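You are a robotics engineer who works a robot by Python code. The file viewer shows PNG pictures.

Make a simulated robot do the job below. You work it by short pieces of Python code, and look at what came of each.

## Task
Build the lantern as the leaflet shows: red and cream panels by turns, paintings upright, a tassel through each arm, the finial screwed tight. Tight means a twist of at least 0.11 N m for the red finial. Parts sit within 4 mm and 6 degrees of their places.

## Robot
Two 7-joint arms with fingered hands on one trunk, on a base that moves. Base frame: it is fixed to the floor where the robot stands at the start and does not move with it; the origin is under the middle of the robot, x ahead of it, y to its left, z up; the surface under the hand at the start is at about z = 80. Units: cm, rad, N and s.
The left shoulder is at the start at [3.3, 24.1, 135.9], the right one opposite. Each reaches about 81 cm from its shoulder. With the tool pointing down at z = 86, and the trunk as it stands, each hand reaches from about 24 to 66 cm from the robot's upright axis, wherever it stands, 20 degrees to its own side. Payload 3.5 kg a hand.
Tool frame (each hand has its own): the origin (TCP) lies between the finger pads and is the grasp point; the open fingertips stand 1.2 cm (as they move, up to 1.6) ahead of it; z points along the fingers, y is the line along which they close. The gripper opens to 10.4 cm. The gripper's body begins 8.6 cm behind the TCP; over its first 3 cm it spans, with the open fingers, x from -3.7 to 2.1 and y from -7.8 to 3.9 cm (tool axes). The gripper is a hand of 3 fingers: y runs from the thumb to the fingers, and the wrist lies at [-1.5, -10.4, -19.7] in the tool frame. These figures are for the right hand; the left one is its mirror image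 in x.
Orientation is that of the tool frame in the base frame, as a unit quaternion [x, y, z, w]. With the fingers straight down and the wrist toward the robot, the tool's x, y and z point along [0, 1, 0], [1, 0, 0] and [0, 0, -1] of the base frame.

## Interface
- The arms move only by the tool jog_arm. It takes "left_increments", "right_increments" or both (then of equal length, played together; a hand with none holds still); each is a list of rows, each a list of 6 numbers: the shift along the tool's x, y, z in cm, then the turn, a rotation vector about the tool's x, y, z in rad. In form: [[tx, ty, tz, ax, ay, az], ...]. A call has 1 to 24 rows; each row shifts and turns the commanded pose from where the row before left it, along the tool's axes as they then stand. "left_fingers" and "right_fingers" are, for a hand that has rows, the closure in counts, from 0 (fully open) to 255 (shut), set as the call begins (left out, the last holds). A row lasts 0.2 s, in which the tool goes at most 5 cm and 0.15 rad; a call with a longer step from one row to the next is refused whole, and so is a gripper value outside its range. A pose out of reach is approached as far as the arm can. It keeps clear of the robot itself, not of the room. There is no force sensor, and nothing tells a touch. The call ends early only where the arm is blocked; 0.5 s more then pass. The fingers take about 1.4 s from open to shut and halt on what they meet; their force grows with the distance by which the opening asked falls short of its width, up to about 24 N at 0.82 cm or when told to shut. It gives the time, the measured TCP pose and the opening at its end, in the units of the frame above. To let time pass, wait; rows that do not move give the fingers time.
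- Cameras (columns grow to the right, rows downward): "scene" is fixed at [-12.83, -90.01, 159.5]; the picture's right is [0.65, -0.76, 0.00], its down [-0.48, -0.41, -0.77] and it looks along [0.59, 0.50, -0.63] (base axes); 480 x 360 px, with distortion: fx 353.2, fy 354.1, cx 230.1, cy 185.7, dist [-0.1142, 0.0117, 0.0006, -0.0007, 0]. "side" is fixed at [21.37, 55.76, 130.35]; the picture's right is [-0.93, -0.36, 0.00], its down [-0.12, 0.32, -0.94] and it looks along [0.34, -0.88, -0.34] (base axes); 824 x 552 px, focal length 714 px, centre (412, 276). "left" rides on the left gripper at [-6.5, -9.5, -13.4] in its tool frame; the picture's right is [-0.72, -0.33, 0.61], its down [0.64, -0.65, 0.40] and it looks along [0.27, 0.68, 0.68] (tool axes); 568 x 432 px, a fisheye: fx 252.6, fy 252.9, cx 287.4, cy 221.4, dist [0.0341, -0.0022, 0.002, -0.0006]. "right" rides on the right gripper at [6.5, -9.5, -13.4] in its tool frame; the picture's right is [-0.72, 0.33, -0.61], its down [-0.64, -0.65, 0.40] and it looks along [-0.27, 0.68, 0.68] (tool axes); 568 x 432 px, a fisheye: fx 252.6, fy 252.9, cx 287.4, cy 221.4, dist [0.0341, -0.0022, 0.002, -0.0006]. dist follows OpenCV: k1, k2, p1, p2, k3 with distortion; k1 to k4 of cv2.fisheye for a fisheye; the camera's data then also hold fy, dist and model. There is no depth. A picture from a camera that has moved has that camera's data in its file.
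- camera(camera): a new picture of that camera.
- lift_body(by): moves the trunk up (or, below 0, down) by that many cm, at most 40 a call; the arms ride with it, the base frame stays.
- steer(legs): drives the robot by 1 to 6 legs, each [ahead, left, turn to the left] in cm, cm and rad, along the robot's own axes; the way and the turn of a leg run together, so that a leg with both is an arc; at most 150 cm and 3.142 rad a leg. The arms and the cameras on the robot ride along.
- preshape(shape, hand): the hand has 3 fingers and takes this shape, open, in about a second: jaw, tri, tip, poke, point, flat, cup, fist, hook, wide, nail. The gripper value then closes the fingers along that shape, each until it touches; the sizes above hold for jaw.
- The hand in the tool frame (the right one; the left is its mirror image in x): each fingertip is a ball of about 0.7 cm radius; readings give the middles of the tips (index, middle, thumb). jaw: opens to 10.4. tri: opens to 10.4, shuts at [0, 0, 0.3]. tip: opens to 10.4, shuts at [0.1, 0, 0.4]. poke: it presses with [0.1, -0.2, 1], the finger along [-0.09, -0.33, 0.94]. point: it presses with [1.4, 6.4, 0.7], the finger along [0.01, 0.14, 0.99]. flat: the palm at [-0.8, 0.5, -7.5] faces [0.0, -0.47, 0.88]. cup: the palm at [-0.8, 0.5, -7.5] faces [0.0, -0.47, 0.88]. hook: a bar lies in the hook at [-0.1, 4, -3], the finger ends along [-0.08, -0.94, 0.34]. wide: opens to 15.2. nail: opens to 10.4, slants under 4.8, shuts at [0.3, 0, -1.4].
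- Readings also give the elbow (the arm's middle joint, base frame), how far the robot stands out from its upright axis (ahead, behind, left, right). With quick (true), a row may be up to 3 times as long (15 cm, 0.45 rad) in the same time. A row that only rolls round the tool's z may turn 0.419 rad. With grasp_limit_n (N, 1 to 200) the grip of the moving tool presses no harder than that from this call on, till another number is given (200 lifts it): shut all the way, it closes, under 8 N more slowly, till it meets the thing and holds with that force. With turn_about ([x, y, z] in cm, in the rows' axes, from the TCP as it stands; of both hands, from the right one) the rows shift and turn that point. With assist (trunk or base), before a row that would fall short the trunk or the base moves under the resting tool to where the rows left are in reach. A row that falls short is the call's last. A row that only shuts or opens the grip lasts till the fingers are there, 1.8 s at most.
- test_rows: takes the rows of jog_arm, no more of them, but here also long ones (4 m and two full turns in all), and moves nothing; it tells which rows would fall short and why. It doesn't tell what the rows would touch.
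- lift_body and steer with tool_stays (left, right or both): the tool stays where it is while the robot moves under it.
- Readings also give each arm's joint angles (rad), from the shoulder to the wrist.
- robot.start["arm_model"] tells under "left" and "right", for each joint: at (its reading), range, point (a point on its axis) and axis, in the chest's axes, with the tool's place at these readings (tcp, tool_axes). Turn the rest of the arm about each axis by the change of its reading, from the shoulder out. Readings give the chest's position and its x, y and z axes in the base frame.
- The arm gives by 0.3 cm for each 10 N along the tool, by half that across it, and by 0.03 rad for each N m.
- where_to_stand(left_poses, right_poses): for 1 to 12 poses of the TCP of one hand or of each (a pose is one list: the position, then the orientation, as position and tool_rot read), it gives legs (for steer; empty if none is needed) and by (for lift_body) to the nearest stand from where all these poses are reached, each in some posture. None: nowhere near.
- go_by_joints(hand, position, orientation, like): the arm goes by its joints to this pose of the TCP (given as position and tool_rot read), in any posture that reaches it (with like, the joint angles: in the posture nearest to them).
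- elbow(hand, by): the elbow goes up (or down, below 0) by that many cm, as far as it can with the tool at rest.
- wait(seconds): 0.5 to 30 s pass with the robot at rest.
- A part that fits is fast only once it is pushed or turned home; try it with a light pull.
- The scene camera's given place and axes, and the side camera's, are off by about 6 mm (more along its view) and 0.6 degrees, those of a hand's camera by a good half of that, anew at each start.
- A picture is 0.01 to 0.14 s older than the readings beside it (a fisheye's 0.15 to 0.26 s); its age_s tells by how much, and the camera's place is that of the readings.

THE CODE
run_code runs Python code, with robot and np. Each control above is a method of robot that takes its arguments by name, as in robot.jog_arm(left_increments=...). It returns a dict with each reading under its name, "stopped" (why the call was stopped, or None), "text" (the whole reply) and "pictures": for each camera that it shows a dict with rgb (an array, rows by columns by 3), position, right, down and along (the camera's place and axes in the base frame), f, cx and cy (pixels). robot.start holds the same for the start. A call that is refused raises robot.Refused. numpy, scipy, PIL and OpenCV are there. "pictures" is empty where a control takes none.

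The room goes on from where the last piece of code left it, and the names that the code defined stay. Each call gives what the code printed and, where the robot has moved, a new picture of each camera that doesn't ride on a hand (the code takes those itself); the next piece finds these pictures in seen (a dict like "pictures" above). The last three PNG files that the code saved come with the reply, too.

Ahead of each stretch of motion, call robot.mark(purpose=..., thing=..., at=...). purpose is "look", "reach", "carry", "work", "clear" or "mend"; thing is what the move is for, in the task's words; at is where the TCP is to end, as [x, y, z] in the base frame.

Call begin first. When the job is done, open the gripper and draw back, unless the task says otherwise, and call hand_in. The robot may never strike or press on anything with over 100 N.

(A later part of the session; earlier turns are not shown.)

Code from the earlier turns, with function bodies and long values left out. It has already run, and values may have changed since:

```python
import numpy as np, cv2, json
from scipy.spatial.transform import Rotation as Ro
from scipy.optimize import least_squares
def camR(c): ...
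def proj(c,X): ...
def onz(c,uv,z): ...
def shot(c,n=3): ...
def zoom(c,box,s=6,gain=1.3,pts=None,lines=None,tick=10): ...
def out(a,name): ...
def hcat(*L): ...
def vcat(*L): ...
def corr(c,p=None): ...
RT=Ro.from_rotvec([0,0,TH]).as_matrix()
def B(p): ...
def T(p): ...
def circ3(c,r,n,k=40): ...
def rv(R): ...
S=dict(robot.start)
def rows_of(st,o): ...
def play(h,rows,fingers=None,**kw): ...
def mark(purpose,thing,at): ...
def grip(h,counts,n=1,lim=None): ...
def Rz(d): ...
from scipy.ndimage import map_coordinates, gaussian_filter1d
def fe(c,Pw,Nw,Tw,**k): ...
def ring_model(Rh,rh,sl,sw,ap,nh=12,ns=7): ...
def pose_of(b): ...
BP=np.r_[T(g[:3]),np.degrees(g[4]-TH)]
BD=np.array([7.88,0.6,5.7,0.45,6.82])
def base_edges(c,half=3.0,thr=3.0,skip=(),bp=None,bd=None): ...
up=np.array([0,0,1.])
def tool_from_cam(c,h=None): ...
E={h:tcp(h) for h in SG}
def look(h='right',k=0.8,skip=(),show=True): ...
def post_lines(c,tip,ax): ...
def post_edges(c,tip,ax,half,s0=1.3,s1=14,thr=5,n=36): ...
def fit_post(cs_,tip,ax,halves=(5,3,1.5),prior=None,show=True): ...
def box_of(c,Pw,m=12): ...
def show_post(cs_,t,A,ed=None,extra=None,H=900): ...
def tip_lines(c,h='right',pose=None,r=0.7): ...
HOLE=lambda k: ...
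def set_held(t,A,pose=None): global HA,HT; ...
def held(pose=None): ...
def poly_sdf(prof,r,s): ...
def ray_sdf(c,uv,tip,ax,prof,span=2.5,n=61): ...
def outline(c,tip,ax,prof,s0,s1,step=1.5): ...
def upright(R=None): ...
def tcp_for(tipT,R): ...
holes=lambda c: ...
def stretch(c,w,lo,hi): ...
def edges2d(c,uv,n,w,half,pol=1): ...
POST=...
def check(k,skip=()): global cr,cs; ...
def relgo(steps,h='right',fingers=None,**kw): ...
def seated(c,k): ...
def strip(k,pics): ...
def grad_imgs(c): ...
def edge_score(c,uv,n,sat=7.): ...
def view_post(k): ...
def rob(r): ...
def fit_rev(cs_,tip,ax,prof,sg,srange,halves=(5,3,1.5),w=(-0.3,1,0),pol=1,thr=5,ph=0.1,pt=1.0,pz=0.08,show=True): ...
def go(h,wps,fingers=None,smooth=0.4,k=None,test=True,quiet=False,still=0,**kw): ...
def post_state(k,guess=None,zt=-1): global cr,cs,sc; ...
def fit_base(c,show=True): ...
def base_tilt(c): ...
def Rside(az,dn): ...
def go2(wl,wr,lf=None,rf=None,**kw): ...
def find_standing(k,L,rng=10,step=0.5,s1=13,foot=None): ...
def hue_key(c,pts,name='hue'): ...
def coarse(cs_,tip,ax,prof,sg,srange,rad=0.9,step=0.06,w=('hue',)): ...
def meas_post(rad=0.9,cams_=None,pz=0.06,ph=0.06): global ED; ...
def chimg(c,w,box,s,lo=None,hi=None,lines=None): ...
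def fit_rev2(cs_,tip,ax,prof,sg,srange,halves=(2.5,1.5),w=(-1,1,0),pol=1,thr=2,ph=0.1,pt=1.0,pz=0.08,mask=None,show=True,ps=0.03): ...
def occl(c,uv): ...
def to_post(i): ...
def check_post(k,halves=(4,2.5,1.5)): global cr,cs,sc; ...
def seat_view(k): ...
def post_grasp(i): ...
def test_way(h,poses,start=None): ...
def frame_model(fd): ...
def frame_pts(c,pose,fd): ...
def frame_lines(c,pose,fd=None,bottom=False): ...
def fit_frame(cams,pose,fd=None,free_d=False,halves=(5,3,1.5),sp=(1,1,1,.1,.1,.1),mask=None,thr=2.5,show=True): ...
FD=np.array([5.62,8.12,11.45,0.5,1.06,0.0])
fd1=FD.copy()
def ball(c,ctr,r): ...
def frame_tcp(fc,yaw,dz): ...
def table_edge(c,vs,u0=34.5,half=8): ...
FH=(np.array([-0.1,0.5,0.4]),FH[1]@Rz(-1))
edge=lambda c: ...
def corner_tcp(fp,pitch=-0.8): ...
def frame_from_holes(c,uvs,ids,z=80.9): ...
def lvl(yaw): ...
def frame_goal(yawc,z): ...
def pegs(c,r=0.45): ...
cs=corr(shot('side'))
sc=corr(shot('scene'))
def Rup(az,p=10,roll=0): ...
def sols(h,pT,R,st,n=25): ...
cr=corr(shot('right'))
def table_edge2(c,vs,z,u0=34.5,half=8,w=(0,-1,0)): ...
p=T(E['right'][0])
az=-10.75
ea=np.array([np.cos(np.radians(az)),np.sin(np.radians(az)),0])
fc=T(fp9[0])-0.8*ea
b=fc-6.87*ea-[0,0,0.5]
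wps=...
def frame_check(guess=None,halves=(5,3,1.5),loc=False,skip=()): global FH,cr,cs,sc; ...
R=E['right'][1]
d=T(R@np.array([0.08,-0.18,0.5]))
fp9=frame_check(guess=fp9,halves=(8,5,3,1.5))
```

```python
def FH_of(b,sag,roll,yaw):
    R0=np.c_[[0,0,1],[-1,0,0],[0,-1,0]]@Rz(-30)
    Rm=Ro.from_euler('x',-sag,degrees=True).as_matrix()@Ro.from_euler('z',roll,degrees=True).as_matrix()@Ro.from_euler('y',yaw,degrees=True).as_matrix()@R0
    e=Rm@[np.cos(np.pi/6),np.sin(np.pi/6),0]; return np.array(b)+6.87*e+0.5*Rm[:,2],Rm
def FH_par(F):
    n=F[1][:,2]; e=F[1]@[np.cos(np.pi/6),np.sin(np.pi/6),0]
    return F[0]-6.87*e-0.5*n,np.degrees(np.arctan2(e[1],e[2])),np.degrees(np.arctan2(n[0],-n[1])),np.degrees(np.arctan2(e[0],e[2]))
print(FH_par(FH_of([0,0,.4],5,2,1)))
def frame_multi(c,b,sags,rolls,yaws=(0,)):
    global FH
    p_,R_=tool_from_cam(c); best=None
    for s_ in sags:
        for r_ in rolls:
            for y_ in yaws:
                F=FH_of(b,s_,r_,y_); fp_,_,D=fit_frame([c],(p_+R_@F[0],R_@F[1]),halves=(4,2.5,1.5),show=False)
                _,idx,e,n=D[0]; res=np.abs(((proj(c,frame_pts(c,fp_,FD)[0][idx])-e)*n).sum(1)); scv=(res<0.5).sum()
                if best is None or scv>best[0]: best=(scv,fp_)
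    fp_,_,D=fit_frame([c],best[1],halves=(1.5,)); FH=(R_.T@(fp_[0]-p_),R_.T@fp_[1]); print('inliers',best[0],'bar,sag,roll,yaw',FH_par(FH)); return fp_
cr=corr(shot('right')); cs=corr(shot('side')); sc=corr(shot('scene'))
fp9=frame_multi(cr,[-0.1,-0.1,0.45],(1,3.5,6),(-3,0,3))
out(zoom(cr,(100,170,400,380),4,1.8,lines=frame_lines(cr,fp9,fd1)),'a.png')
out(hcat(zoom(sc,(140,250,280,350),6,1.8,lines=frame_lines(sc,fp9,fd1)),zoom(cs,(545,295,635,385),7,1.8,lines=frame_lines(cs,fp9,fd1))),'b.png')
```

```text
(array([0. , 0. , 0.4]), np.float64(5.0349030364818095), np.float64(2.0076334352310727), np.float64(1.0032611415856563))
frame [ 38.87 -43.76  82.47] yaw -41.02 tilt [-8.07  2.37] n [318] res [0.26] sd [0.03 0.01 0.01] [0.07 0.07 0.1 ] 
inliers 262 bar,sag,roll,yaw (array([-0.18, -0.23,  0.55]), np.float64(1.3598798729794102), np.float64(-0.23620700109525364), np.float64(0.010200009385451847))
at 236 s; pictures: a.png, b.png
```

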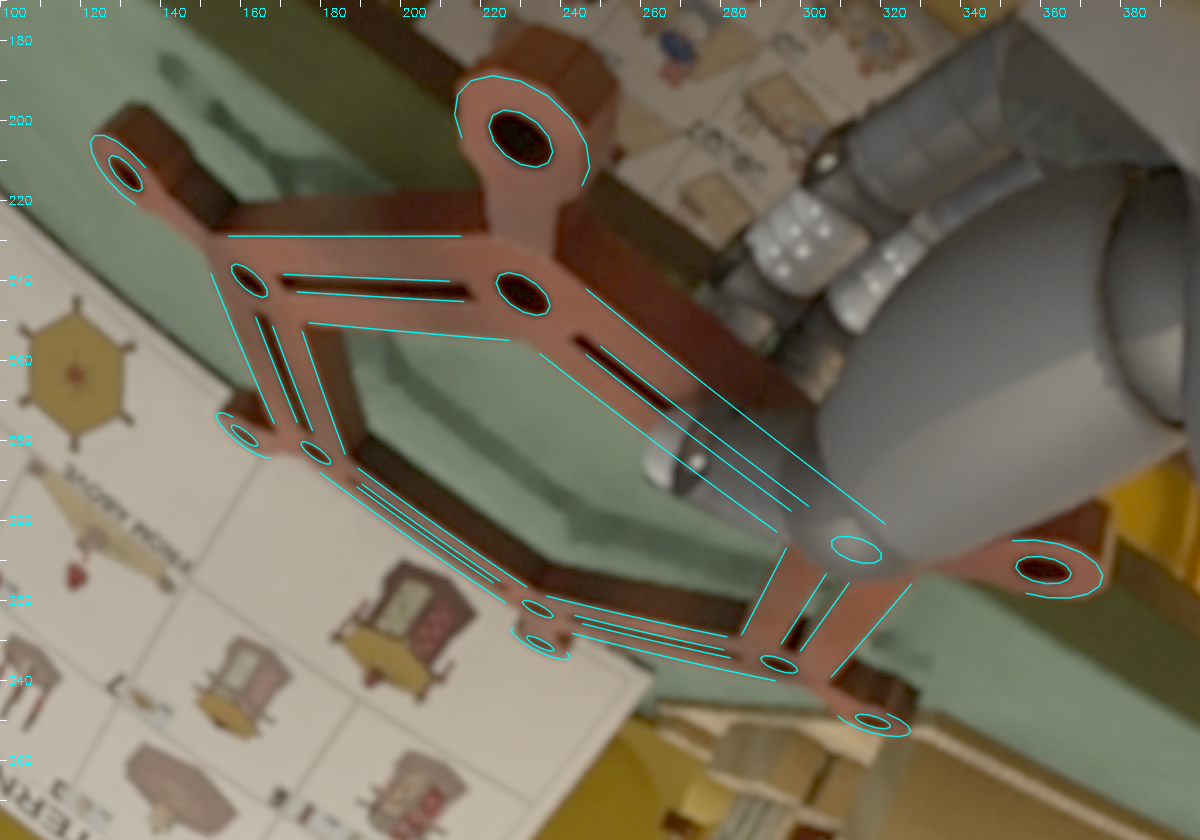

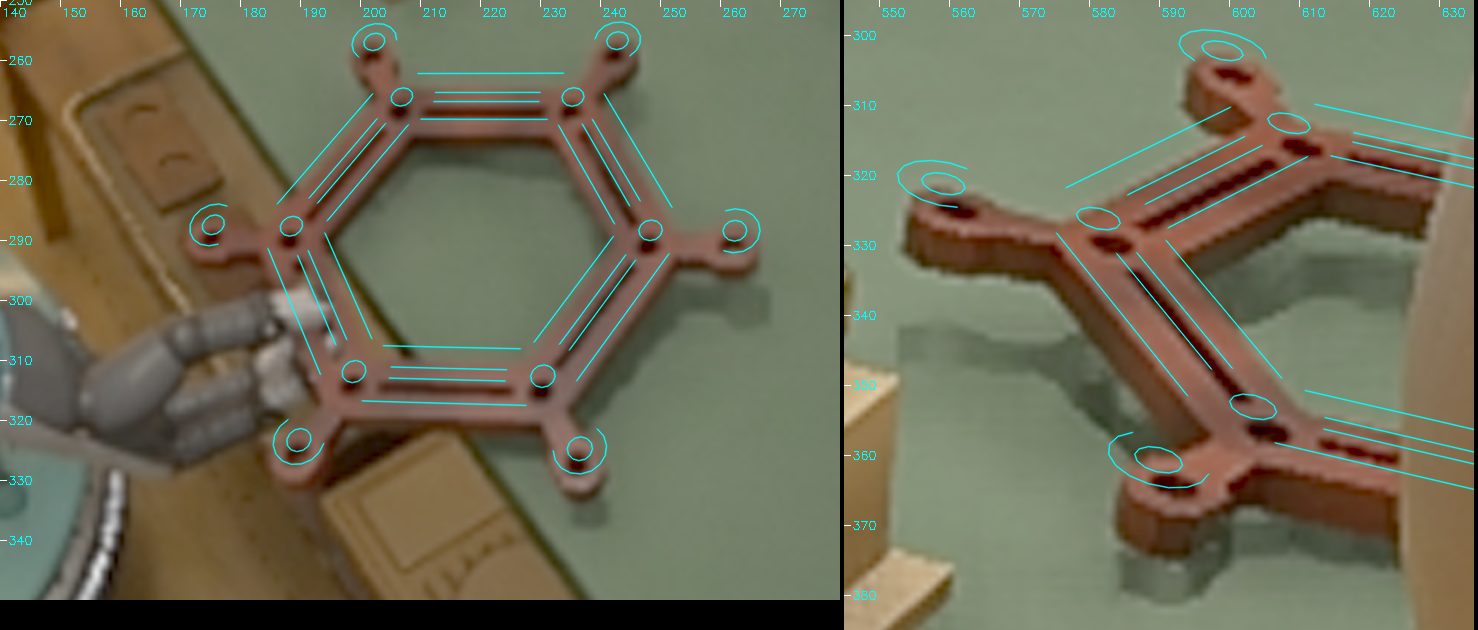

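```python
def frame_goal(yawc,z,tilt=0):
    Rf=RT@Rz(yawc); R=Rf@FH[1].T; return T(B(np.r_[BP[:2],z])-R@FH[0]),R
def lvl(az_): return RT@Rz(az_-30)@FH[1].T
gp,Rg=frame_goal(-31.18,98.99); mark('carry','top frame',gp)
p=T(E['right'][0])
go('right',[(p+[0,0,2],Rup(az,5),0.9),(p+[0.3,0,7.5],Rup(az,2.5),1.5),(p+[6,-0.5,9],Rup(az,2.5),1.8)],still=1,smooth=0.6)
cr=corr(shot('right'))
b_,s_,r_,y_=FH_par(FH); fp9=frame_multi(cr,b_,(s_,s_+2.5),(r_-2,r_,r_+2),(y_,))
out(zoom(cr,(100,170,400,380),4,1.8,lines=frame_lines(cr,fp9,fd1)),'a.png')
```

```text
right t=238.6 aim [ 37.98 -42.94  89.53] read-aim [-0.17 -0.08  0.27] [-0.06 -0.37 -0.18] w 0.86 q [-0.9   1.11 -0.65  1.78 -1.16 -1.18 -0.49] elb [ 20.03 -47.92 125.3 ]
frame [ 45.16 -44.35  90.06] yaw -41.65 tilt [ 3.02 -1.5 ] n [249] res [0.23] sd [0.03 0.01 0.02] [0.08 0.09 0.1 ] 
inliers 206 bar,sag,roll,yaw (array([-0.2 , -0.25,  0.62]), np.float64(6.045440861510307), np.float64(1.0143253124963556), np.float64(0.6610995259459185))
at 239 s; pictures: scene, side, a.png
```

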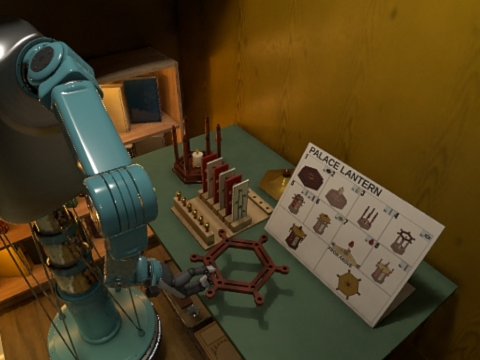

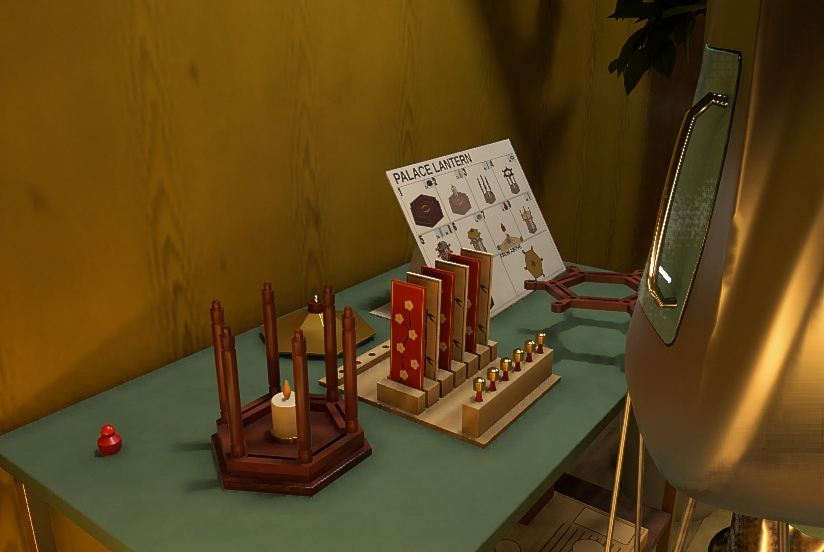

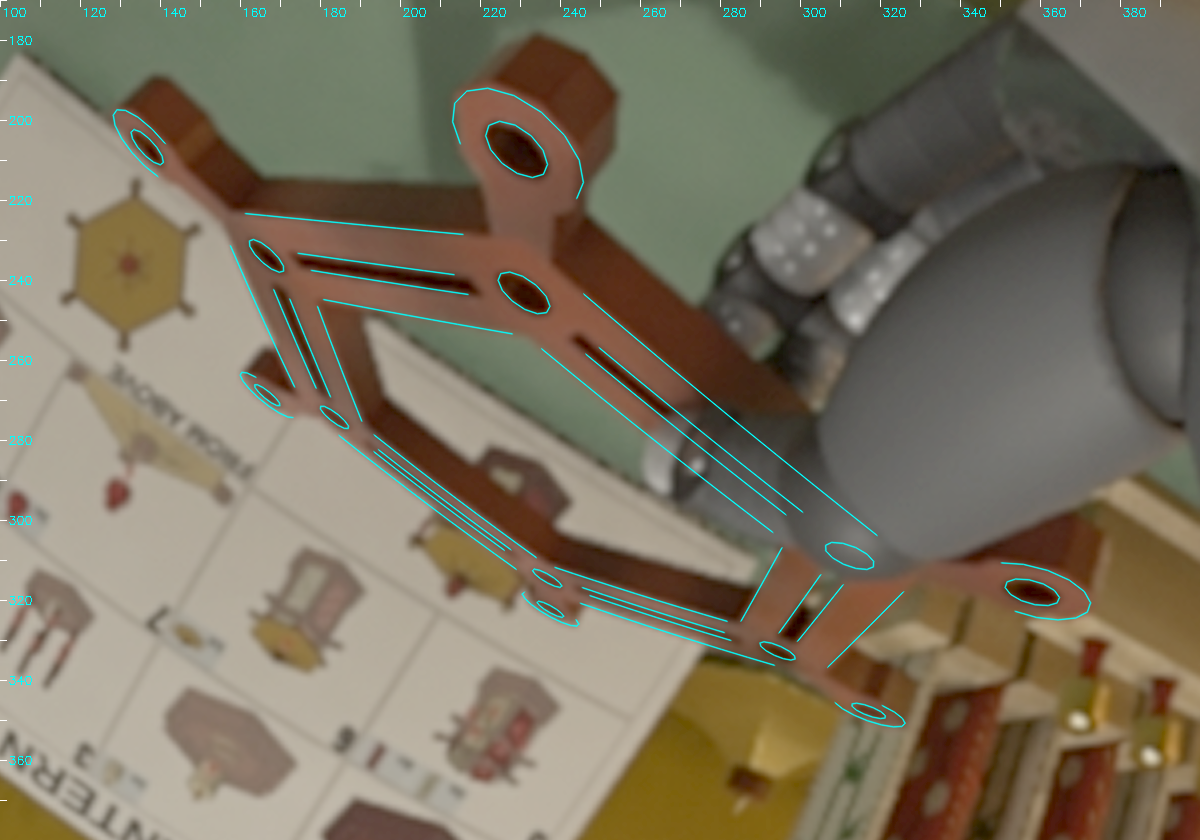

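```python
print(test_way('right',[(np.array([45,-44,104.]),Rup(az,7.5)),(np.array([52,-25,104.]),Rup(-5,7.5)),(np.array([55,4,103.5]),Rup(-1.2,7.5)),(np.array([56.2,7.4,98.3]),Rup(-1.2,7.5))]))
go('right',[(np.array([45,-44,104.]),Rup(az,7.5),2.2)],still=1,smooth=0.6)
cr=corr(shot('right'))
b_,s_,r_,y_=FH_par(FH); fp9=frame_multi(cr,b_,(s_,s_+2.5),(r_-2,r_,r_+2),(y_,))
out(zoom(cr,(100,170,400,380),4,1.8,lines=frame_lines(cr,fp9,fd1)),'a.png')
```

```text
every row is in reach
right fingertips at the last pose, as now bent (base frame): [[56.3, -8.0, 97.5], [56.9, -6.4, 97.5], [56.2, -7.4, 99.7]]
right t=241.1 aim [ 45. -44. 104.] read-aim [-0.34 -0.04  0.25] [-0.13  0.14  0.12] w 0.92 q [-0.86  1.76 -0.89  2.22 -0.89 -1.56 -0.28] elb [ 34.71 -46.19 136.98]
frame [ 51.97 -45.19 105.2 ] yaw -39.47 tilt [-2.2  -0.66] n [192] res [0.24] sd [0.04 0.01 0.02] [0.08 0.1  0.13] 
inliers 150 bar,sag,roll,yaw (array([-0.18, -0.25,  0.58]), np.float64(5.233710077978325), np.float64(1.1465166505692004), np.float64(-1.2213176438832518))
at 241 s; pictures: scene, side, a.png
```

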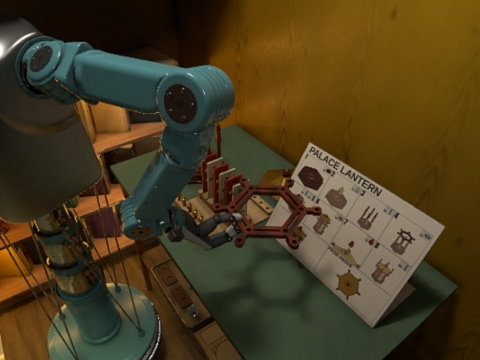

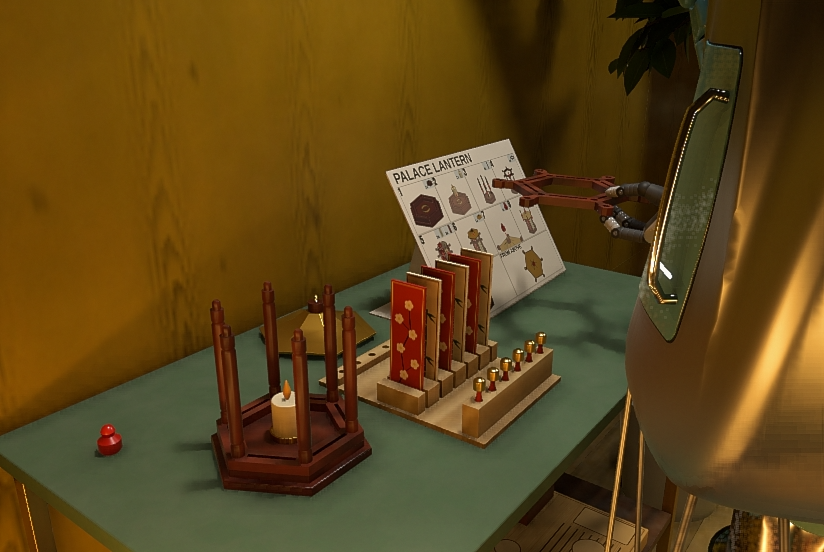

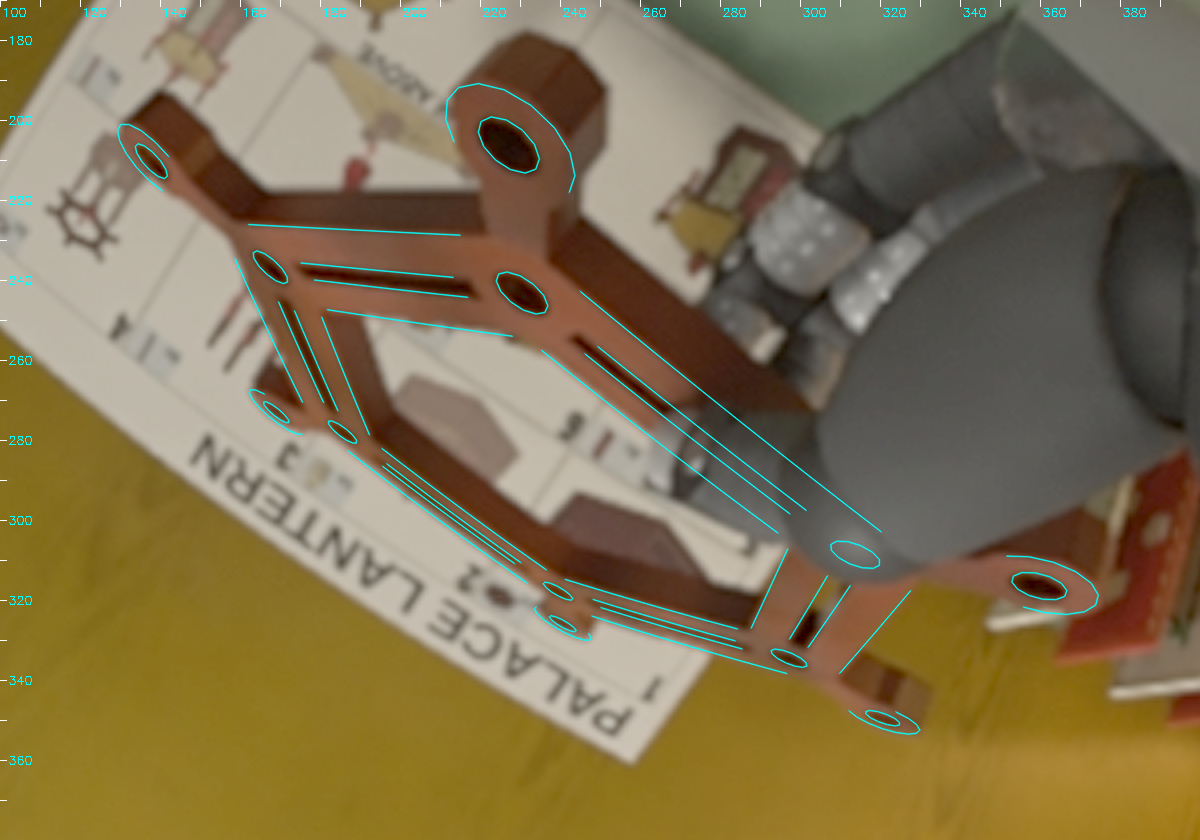

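```python
gp,Rg=frame_goal(-31.18,102.2); print(gp)
go('right',[(np.array([50,-34,104.2]),Rup(-8,6.5),2.2),(np.array([54,-14,104.2]),Rup(-3,6),3.0),(gp+[-0.8,-1,2.2],Rg,3.0),(gp,Rg,1.2)],still=1,smooth=0.8)
def pegs(c):
    L=[]
    for k in range(6):
        L.append((proj(c,circ3(B(HOLE(k)+[0,0,15.0]),0.75,up)),(255,255,0))); L.append((proj(c,circ3(B(HOLE(k)+[0,0,15.9]),0.4,up)),(255,255,0)))
    return L
cr=corr(shot('right')); cs=corr(shot('side')); sc=corr(shot('scene'))
b_,s_,r_,y_=FH_par(FH); fp9=frame_multi(cr,b_,(s_-1,s_+1.5),(r_-1,r_+1),(y_-1,y_+1))
out(zoom(cr,(100,60,420,380),4,1.8,lines=frame_lines(cr,fp9,fd1)+pegs(cr)+holes(cr)),'a.png')
out(vcat(zoom(cs,(170,240,400,370),6,1.6),zoom(cs,(170,240,400,370),6,1.6,lines=frame_lines(cs,fp9,fd1)+pegs(cs))),'b.png')
```

```text
[ 55.99   7.22 101.4 ]
right t=247.3 aim [ 55.99   7.22 101.4 ] read-aim [-0.13  0.05  0.15] [-0.14 -0.14  0.31] w 0.87 q [ 0.28  0.12 -0.98  1.75 -0.73 -1.57 -1.85] elb [ 29.36 -17.38 106.77]
frame [ 63.37   7.12 102.25] yaw -30.91 tilt [0.45 0.21] n [111] res [0.18] sd [0.04 0.02 0.02] [0.12 0.14 0.15] 
inliers 91 bar,sag,roll,yaw (array([-0.18, -0.21,  0.64]), np.float64(5.6414427689262965), np.float64(1.0587189732466475), np.float64(-1.2182159335523262))
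at 247 s; pictures: scene, side, a.png, b.png
```

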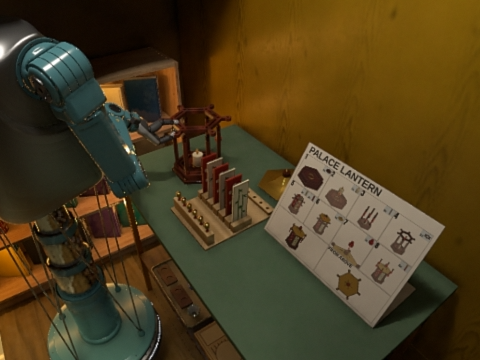

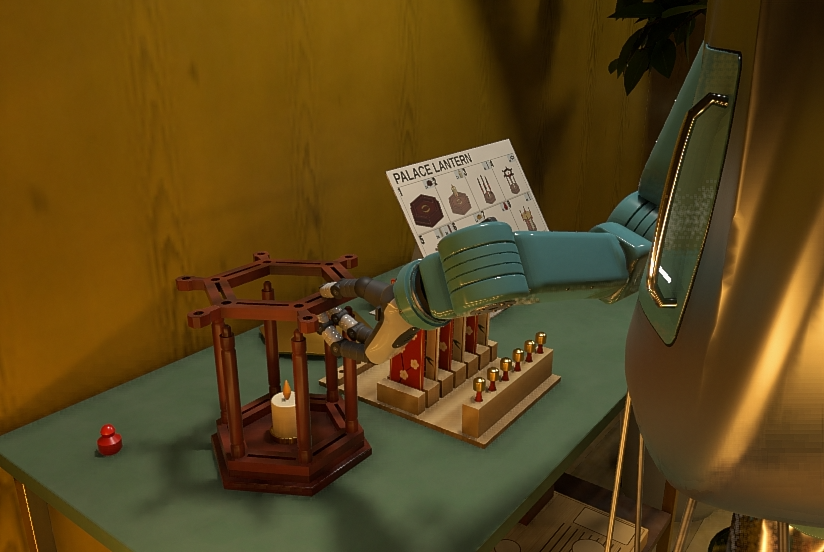

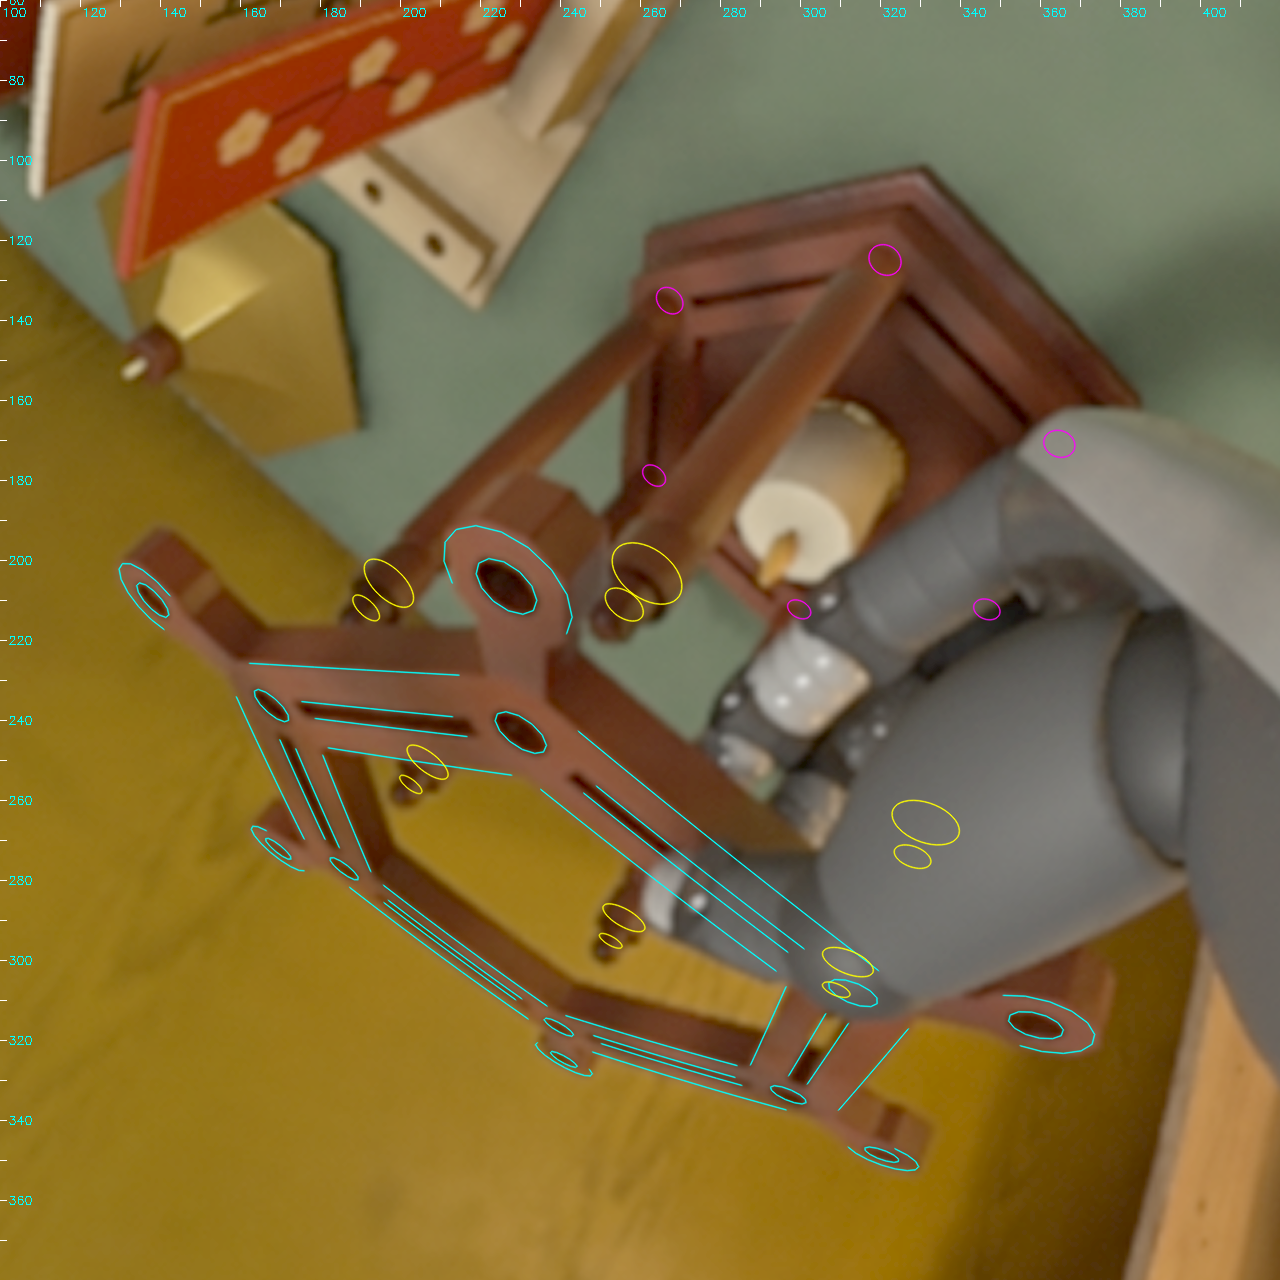

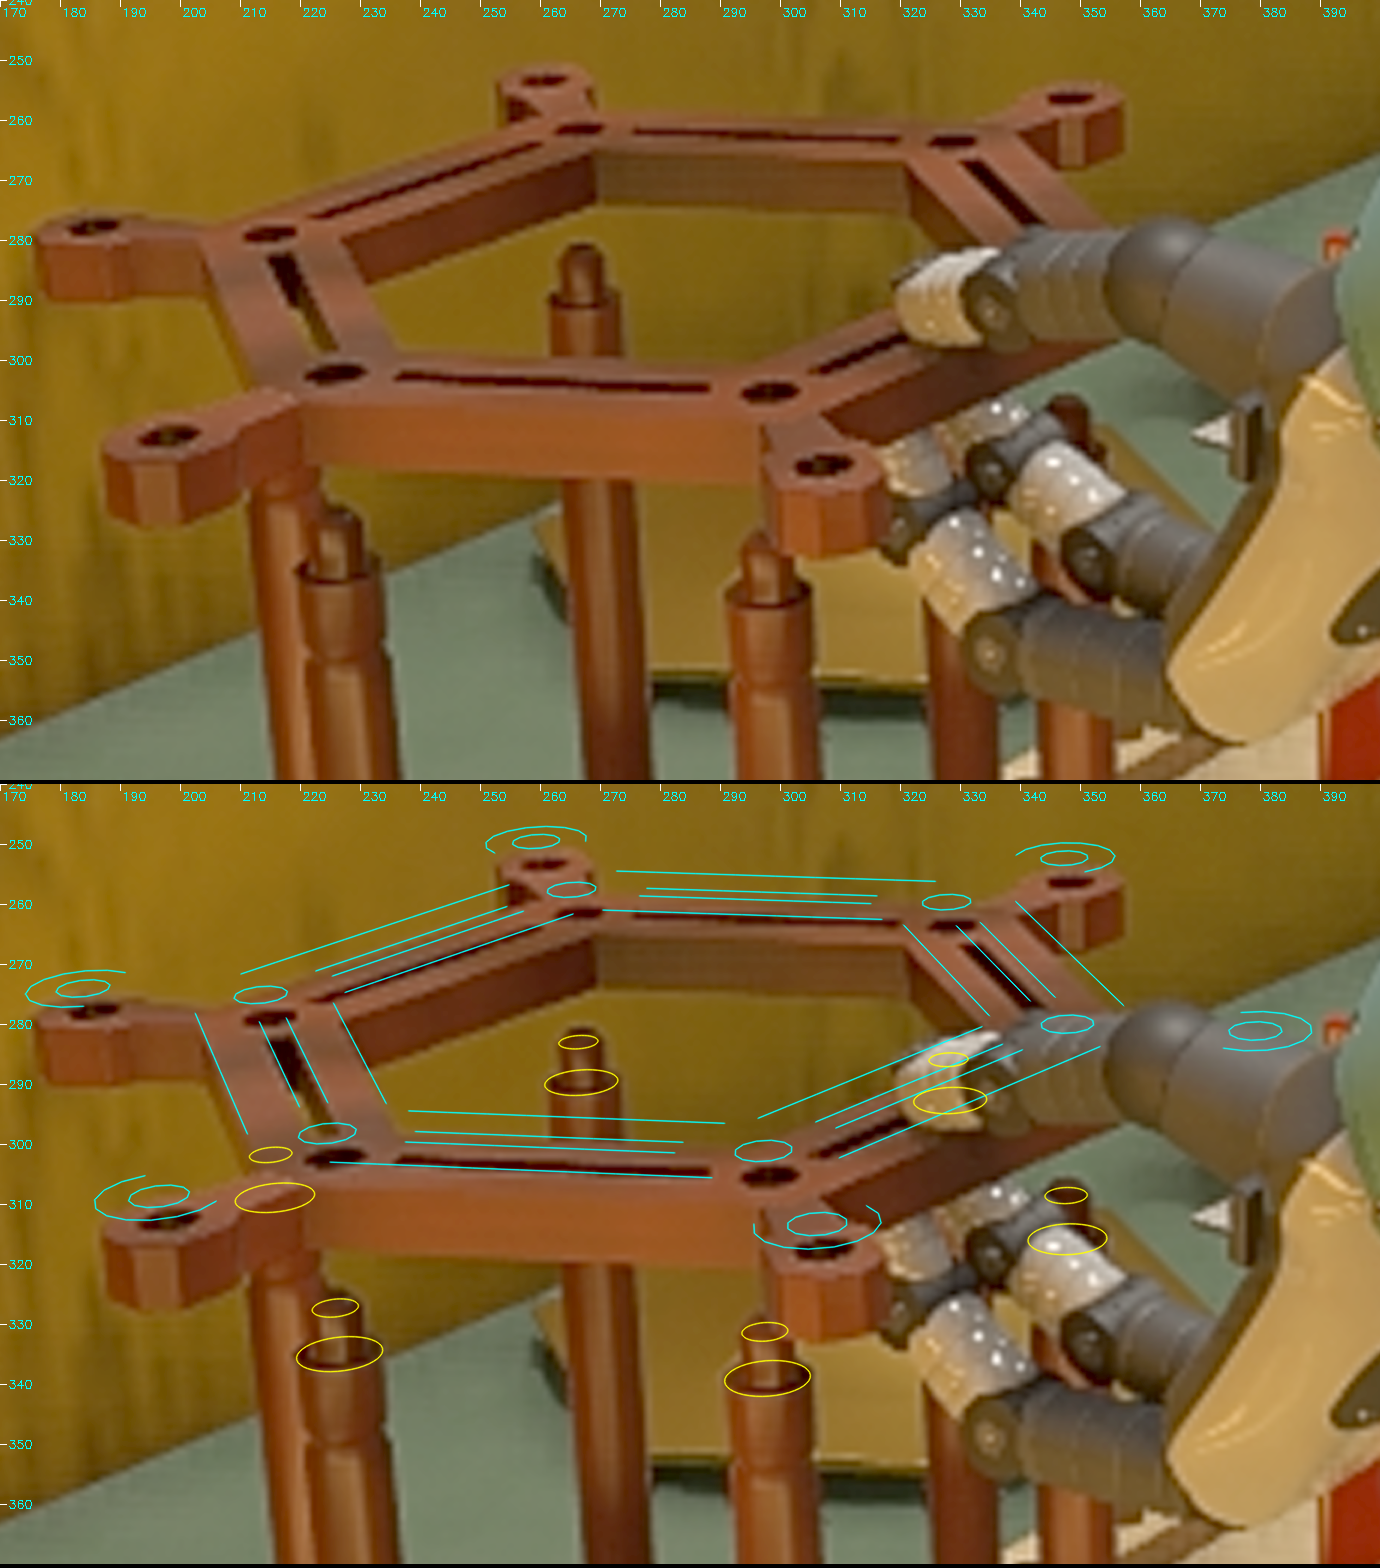

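```python
def post_edge_obs(c,ks,s0,s1,half):
    o=[]
    for k in ks:
        tp=B(HOLE(k)+[0,0,-1]); uv,n=outline(c,tp,up,POST,s0,s1,step=2.0); e,bb=edges2d(c,uv,n,None,half); o.append((k,e[bb>4]))
    return o
def joint_frame(cr0,cs,fp,x0=None,halves=(3,2,1.5),show=True):
    """right camera against base + frame in right and side pictures"""
    p0,R0=fp; x=np.zeros(12)
    if x0 is not None: x[:6]=x0
    Pb=ring_model(*BD)[0]@pose_of(BP)[1].T+pose_of(BP)[0]
    Pm,Nm,Tm,I=frame_model(FD)
    mk=lambda x:(p0+x[6:9],Ro.from_rotvec(x[9:]).as_matrix()@R0)
    for half in halves:
        c=corr(cr0,x[:6]); ib,eb,nb=base_edges(c,half,skip=tuple(range(6)))
        p,R=mk(x); D=[]
        for cc,w,thr in ((c,(1,0,0),4),(cs,(1,0,0),8)):
            e,n,b=fe(cc,Pm@R.T+p,Nm@R.T,Tm@R.T,half=half,w=w)
            q=e+1.5*n; col=np.stack([map_coordinates(cc['rgb'][...,k].astype(float),[q[:,1],q[:,0]],order=1,mode='nearest') for k in range(3)],1)
            ok=(b>thr)&(col[:,0]>1.3*col[:,1])&(I<24)
            D.append((np.where(ok)[0],e[ok],n[ok]))
        def f(x):
            c=corr(cr0,x[:6]); p,R=mk(x); Pw=Pm@R.T+p
            r=[((proj(c,Pb[ib])-eb)*nb).sum(1)]+[((proj(cc,Pw[i])-e)*n).sum(1) for cc,(i,e,n) in zip((c,cs),D)]
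            f.r=r; return np.r_[0.6*rob(np.concatenate(r)/0.4),x[:3]/0.5,x[3:6]/0.012]
        s=least_squares(f,x,x_scale=[.3]*3+[.01]*3+[.3]*3+[.01]*3); x=s.x
    f(x); sd=np.sqrt(np.diag(np.linalg.inv(s.jac.T@s.jac))); p,R=mk(x); xx=T(R[:,0])
    if show: print('frame-base',T(p)-np.r_[BP[:2],98.99],'yaw %.2f'%((np.degrees(np.arctan2(xx[1],xx[0]))-BP[3]+30)%60-30),'tilt',np.degrees(T(R[:,2])[:2]),'n',[len(q) for q in f.r],'res',np.array([np.median(np.abs(q)) for q in f.r]),'sd',sd[6:9],np.degrees(sd[9:]),'cam',x[:3],np.degrees(x[3:6]))
    return corr(cr0,x[:6]),(p,R),x
crr=cr; dz=B([-0.05,-0.15,-0.45]); x0=np.r_[camR(crr).T@dz,0,0,0]
cr,fpj,xj=joint_frame(crr,cs,(fp9[0]+dz,fp9[1]),x0)
fd1[5]=1.2
out(zoom(cr,(100,60,420,380),4,1.8,lines=frame_lines(cr,fpj,fd1,True)+pegs(cr)+holes(cr)),'a.png')
out(zoom(cs,(170,240,400,370),6,1.6,lines=frame_lines(cs,fpj,fd1,True)+pegs(cs)),'b.png')
```

```text
frame-base [-0.07 -0.25  2.73] yaw 0.18 tilt [0.46 0.03] n [52, 205, 205] res [0.17 0.21 0.12] sd [0.03 0.04 0.02] [0.06 0.07 0.1 ] cam [ 0.13 -0.45  0.29] [-0.03  0.05  0.17]
at 247 s; pictures: a.png, b.png
```

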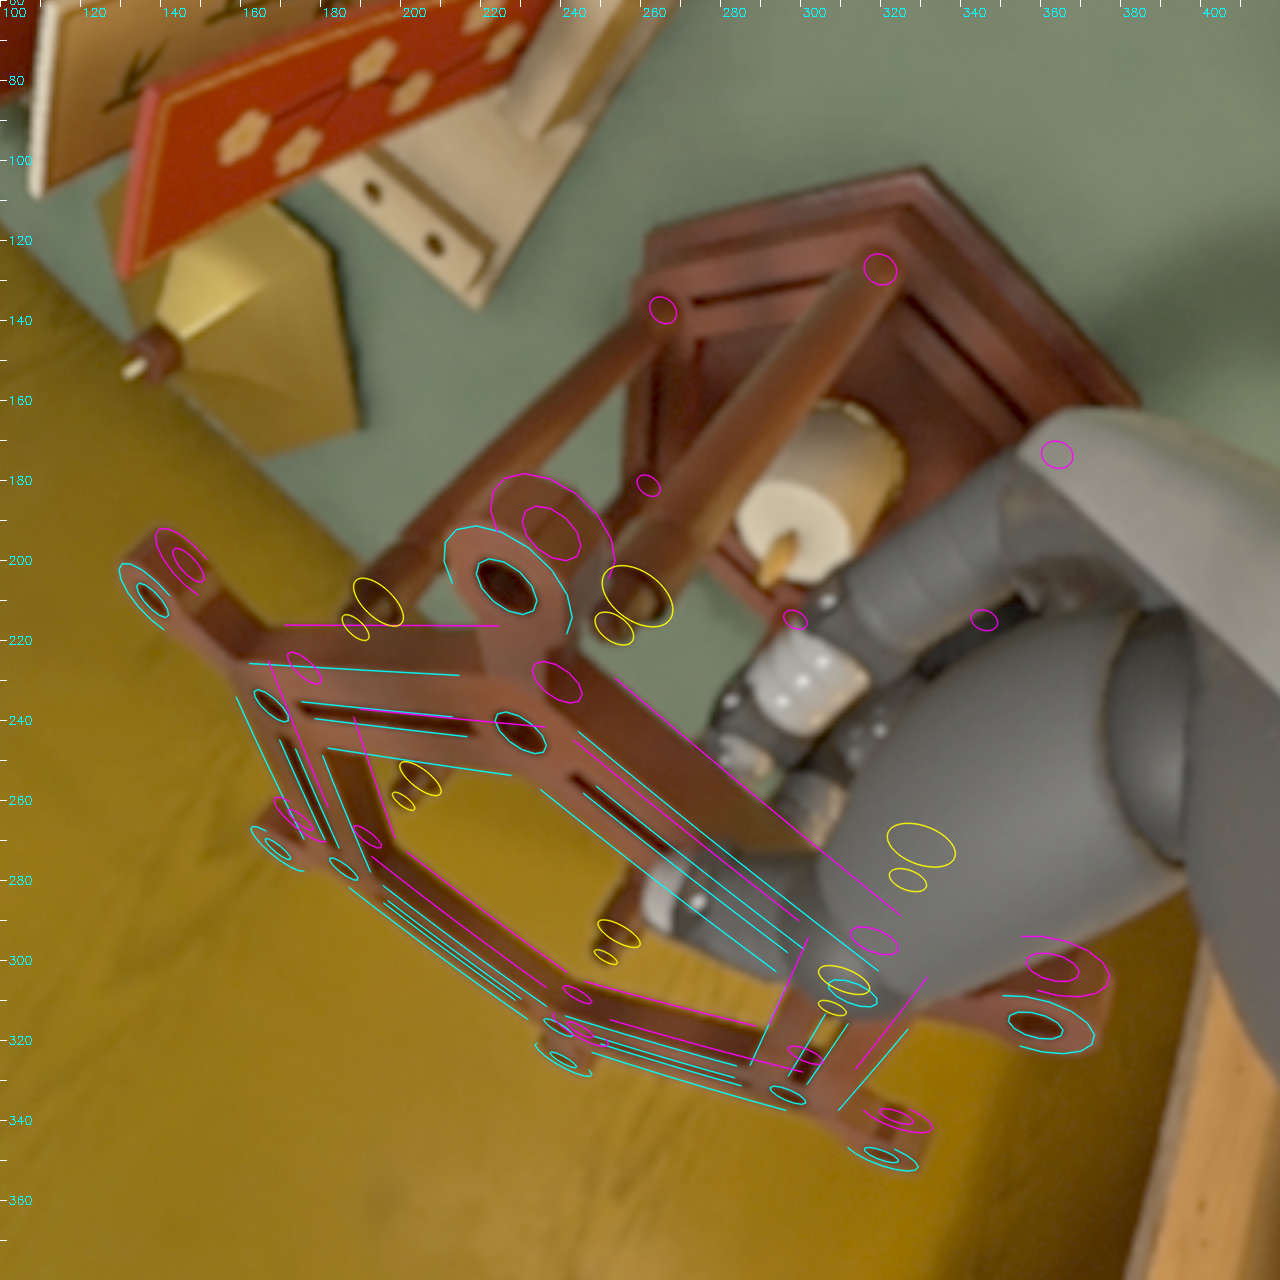

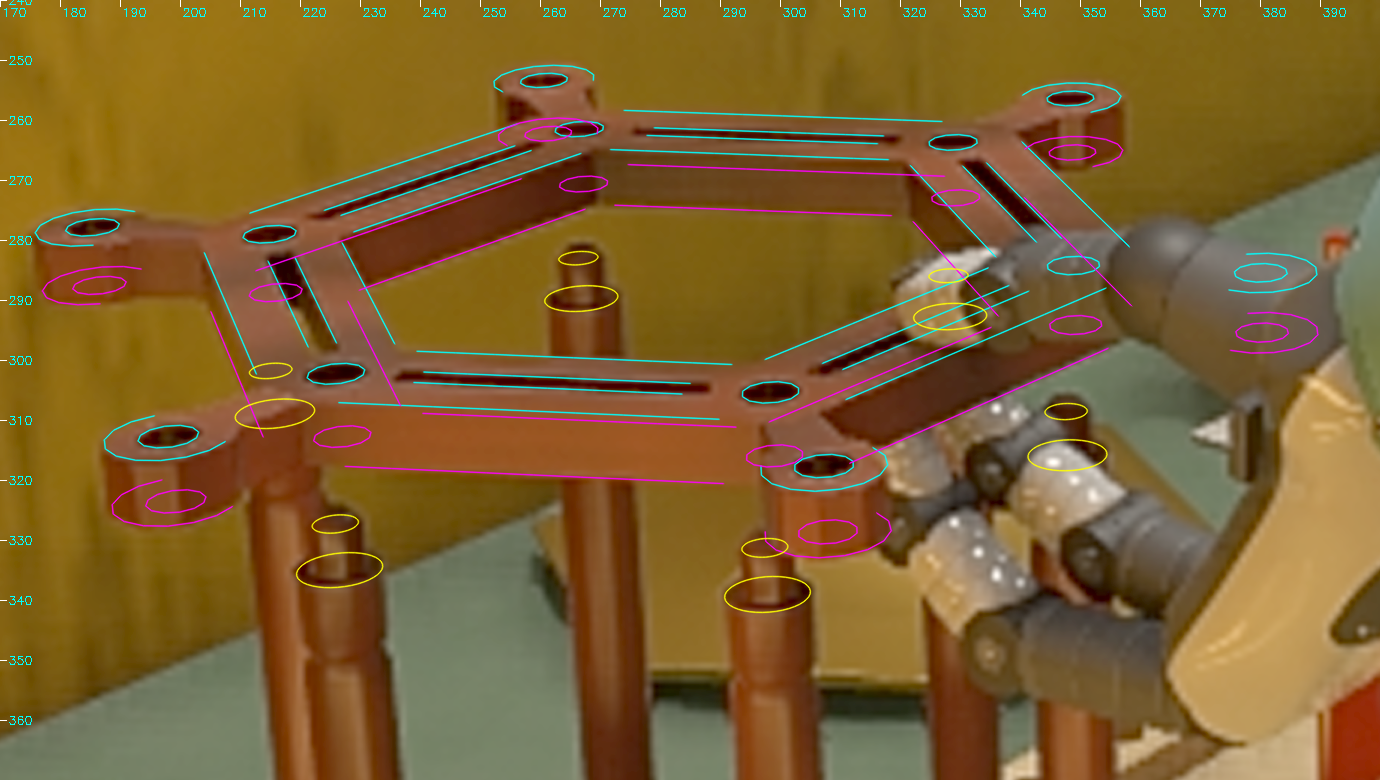

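```python
fd1[5]=1.2; THF=1.2
def frame_move(fp_now,off,ztop,steps,still=1):
    """move the tool so that the frame (now at fp_now) gets level at BP+off, top at ztop"""
    xx=T(fp_now[1][:,0]); a=np.degrees(np.arctan2(xx[1],xx[0])); a-=((a-BP[3]+30)%60-30)
    Rf=RT@Rz(a); pf=B(np.r_[BP[:2]+off,ztop]); dR=Rf@fp_now[1].T; pt,Rt_=tool_from_cam(cr)
    dp=pf+dR@(pt-fp_now[0])-pt; p,R=E['right']; o=[]
    for k in steps:
        kk=k if np.ndim(k) else (k,k); o.append((p+dp*[kk[0],kk[0],kk[1]],Ro.from_rotvec(rv(dR)*kk[0]).as_matrix()@R))
    o+=[o[-1]]*still; play('right',rows_of((p,R),o)); E['right']=o[-1]; print('t',S['clock'],'moved',T(dp),np.degrees(T(rv(dR))),'w',S['right_gripper_width']); return pf,Rf
def frame_look(guess):
    global cr,cs,sc,crr,fpj,xj
    crr=corr(shot('right')); cs=corr(shot('side')); sc=corr(shot('scene'))
    cr,fpj,xj=joint_frame(crr,cs,guess,xj[:6],halves=(4,3,2,1.5))
    out(hcat(zoom(cr,(150,150,300,330),4,1.8),zoom(cr,(150,150,300,330),4,1.8,lines=frame_lines(cr,fpj,fd1,True)+pegs(cr))),'a.png')
    out(vcat(zoom(cs,(170,255,400,370),6,1.6),zoom(cs,(170,255,400,370),6,1.6,lines=frame_lines(cs,fpj,fd1,True)+pegs(cs))),'b.png')
g_=frame_move(fpj,np.array([0,-0.07]),100.6,[(0.6,0.35),(1,0.7),(1,1)])
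frame_look(g_)
```

```text
t 248.6 moved [ 0.07  0.21 -1.18] [ 0.03 -0.46 -0.19] w 0.85
frame-base [ 0.05 -0.2   1.72] yaw -0.27 tilt [-0.78 -0.25] n [53, 209, 206] res [0.24 0.19 0.11] sd [0.02 0.03 0.02] [0.06 0.07 0.1 ] cam [ 0.08 -0.35  0.3 ] [0.02 0.32 0.11]
at 249 s; pictures: scene, side, a.png, b.png
```

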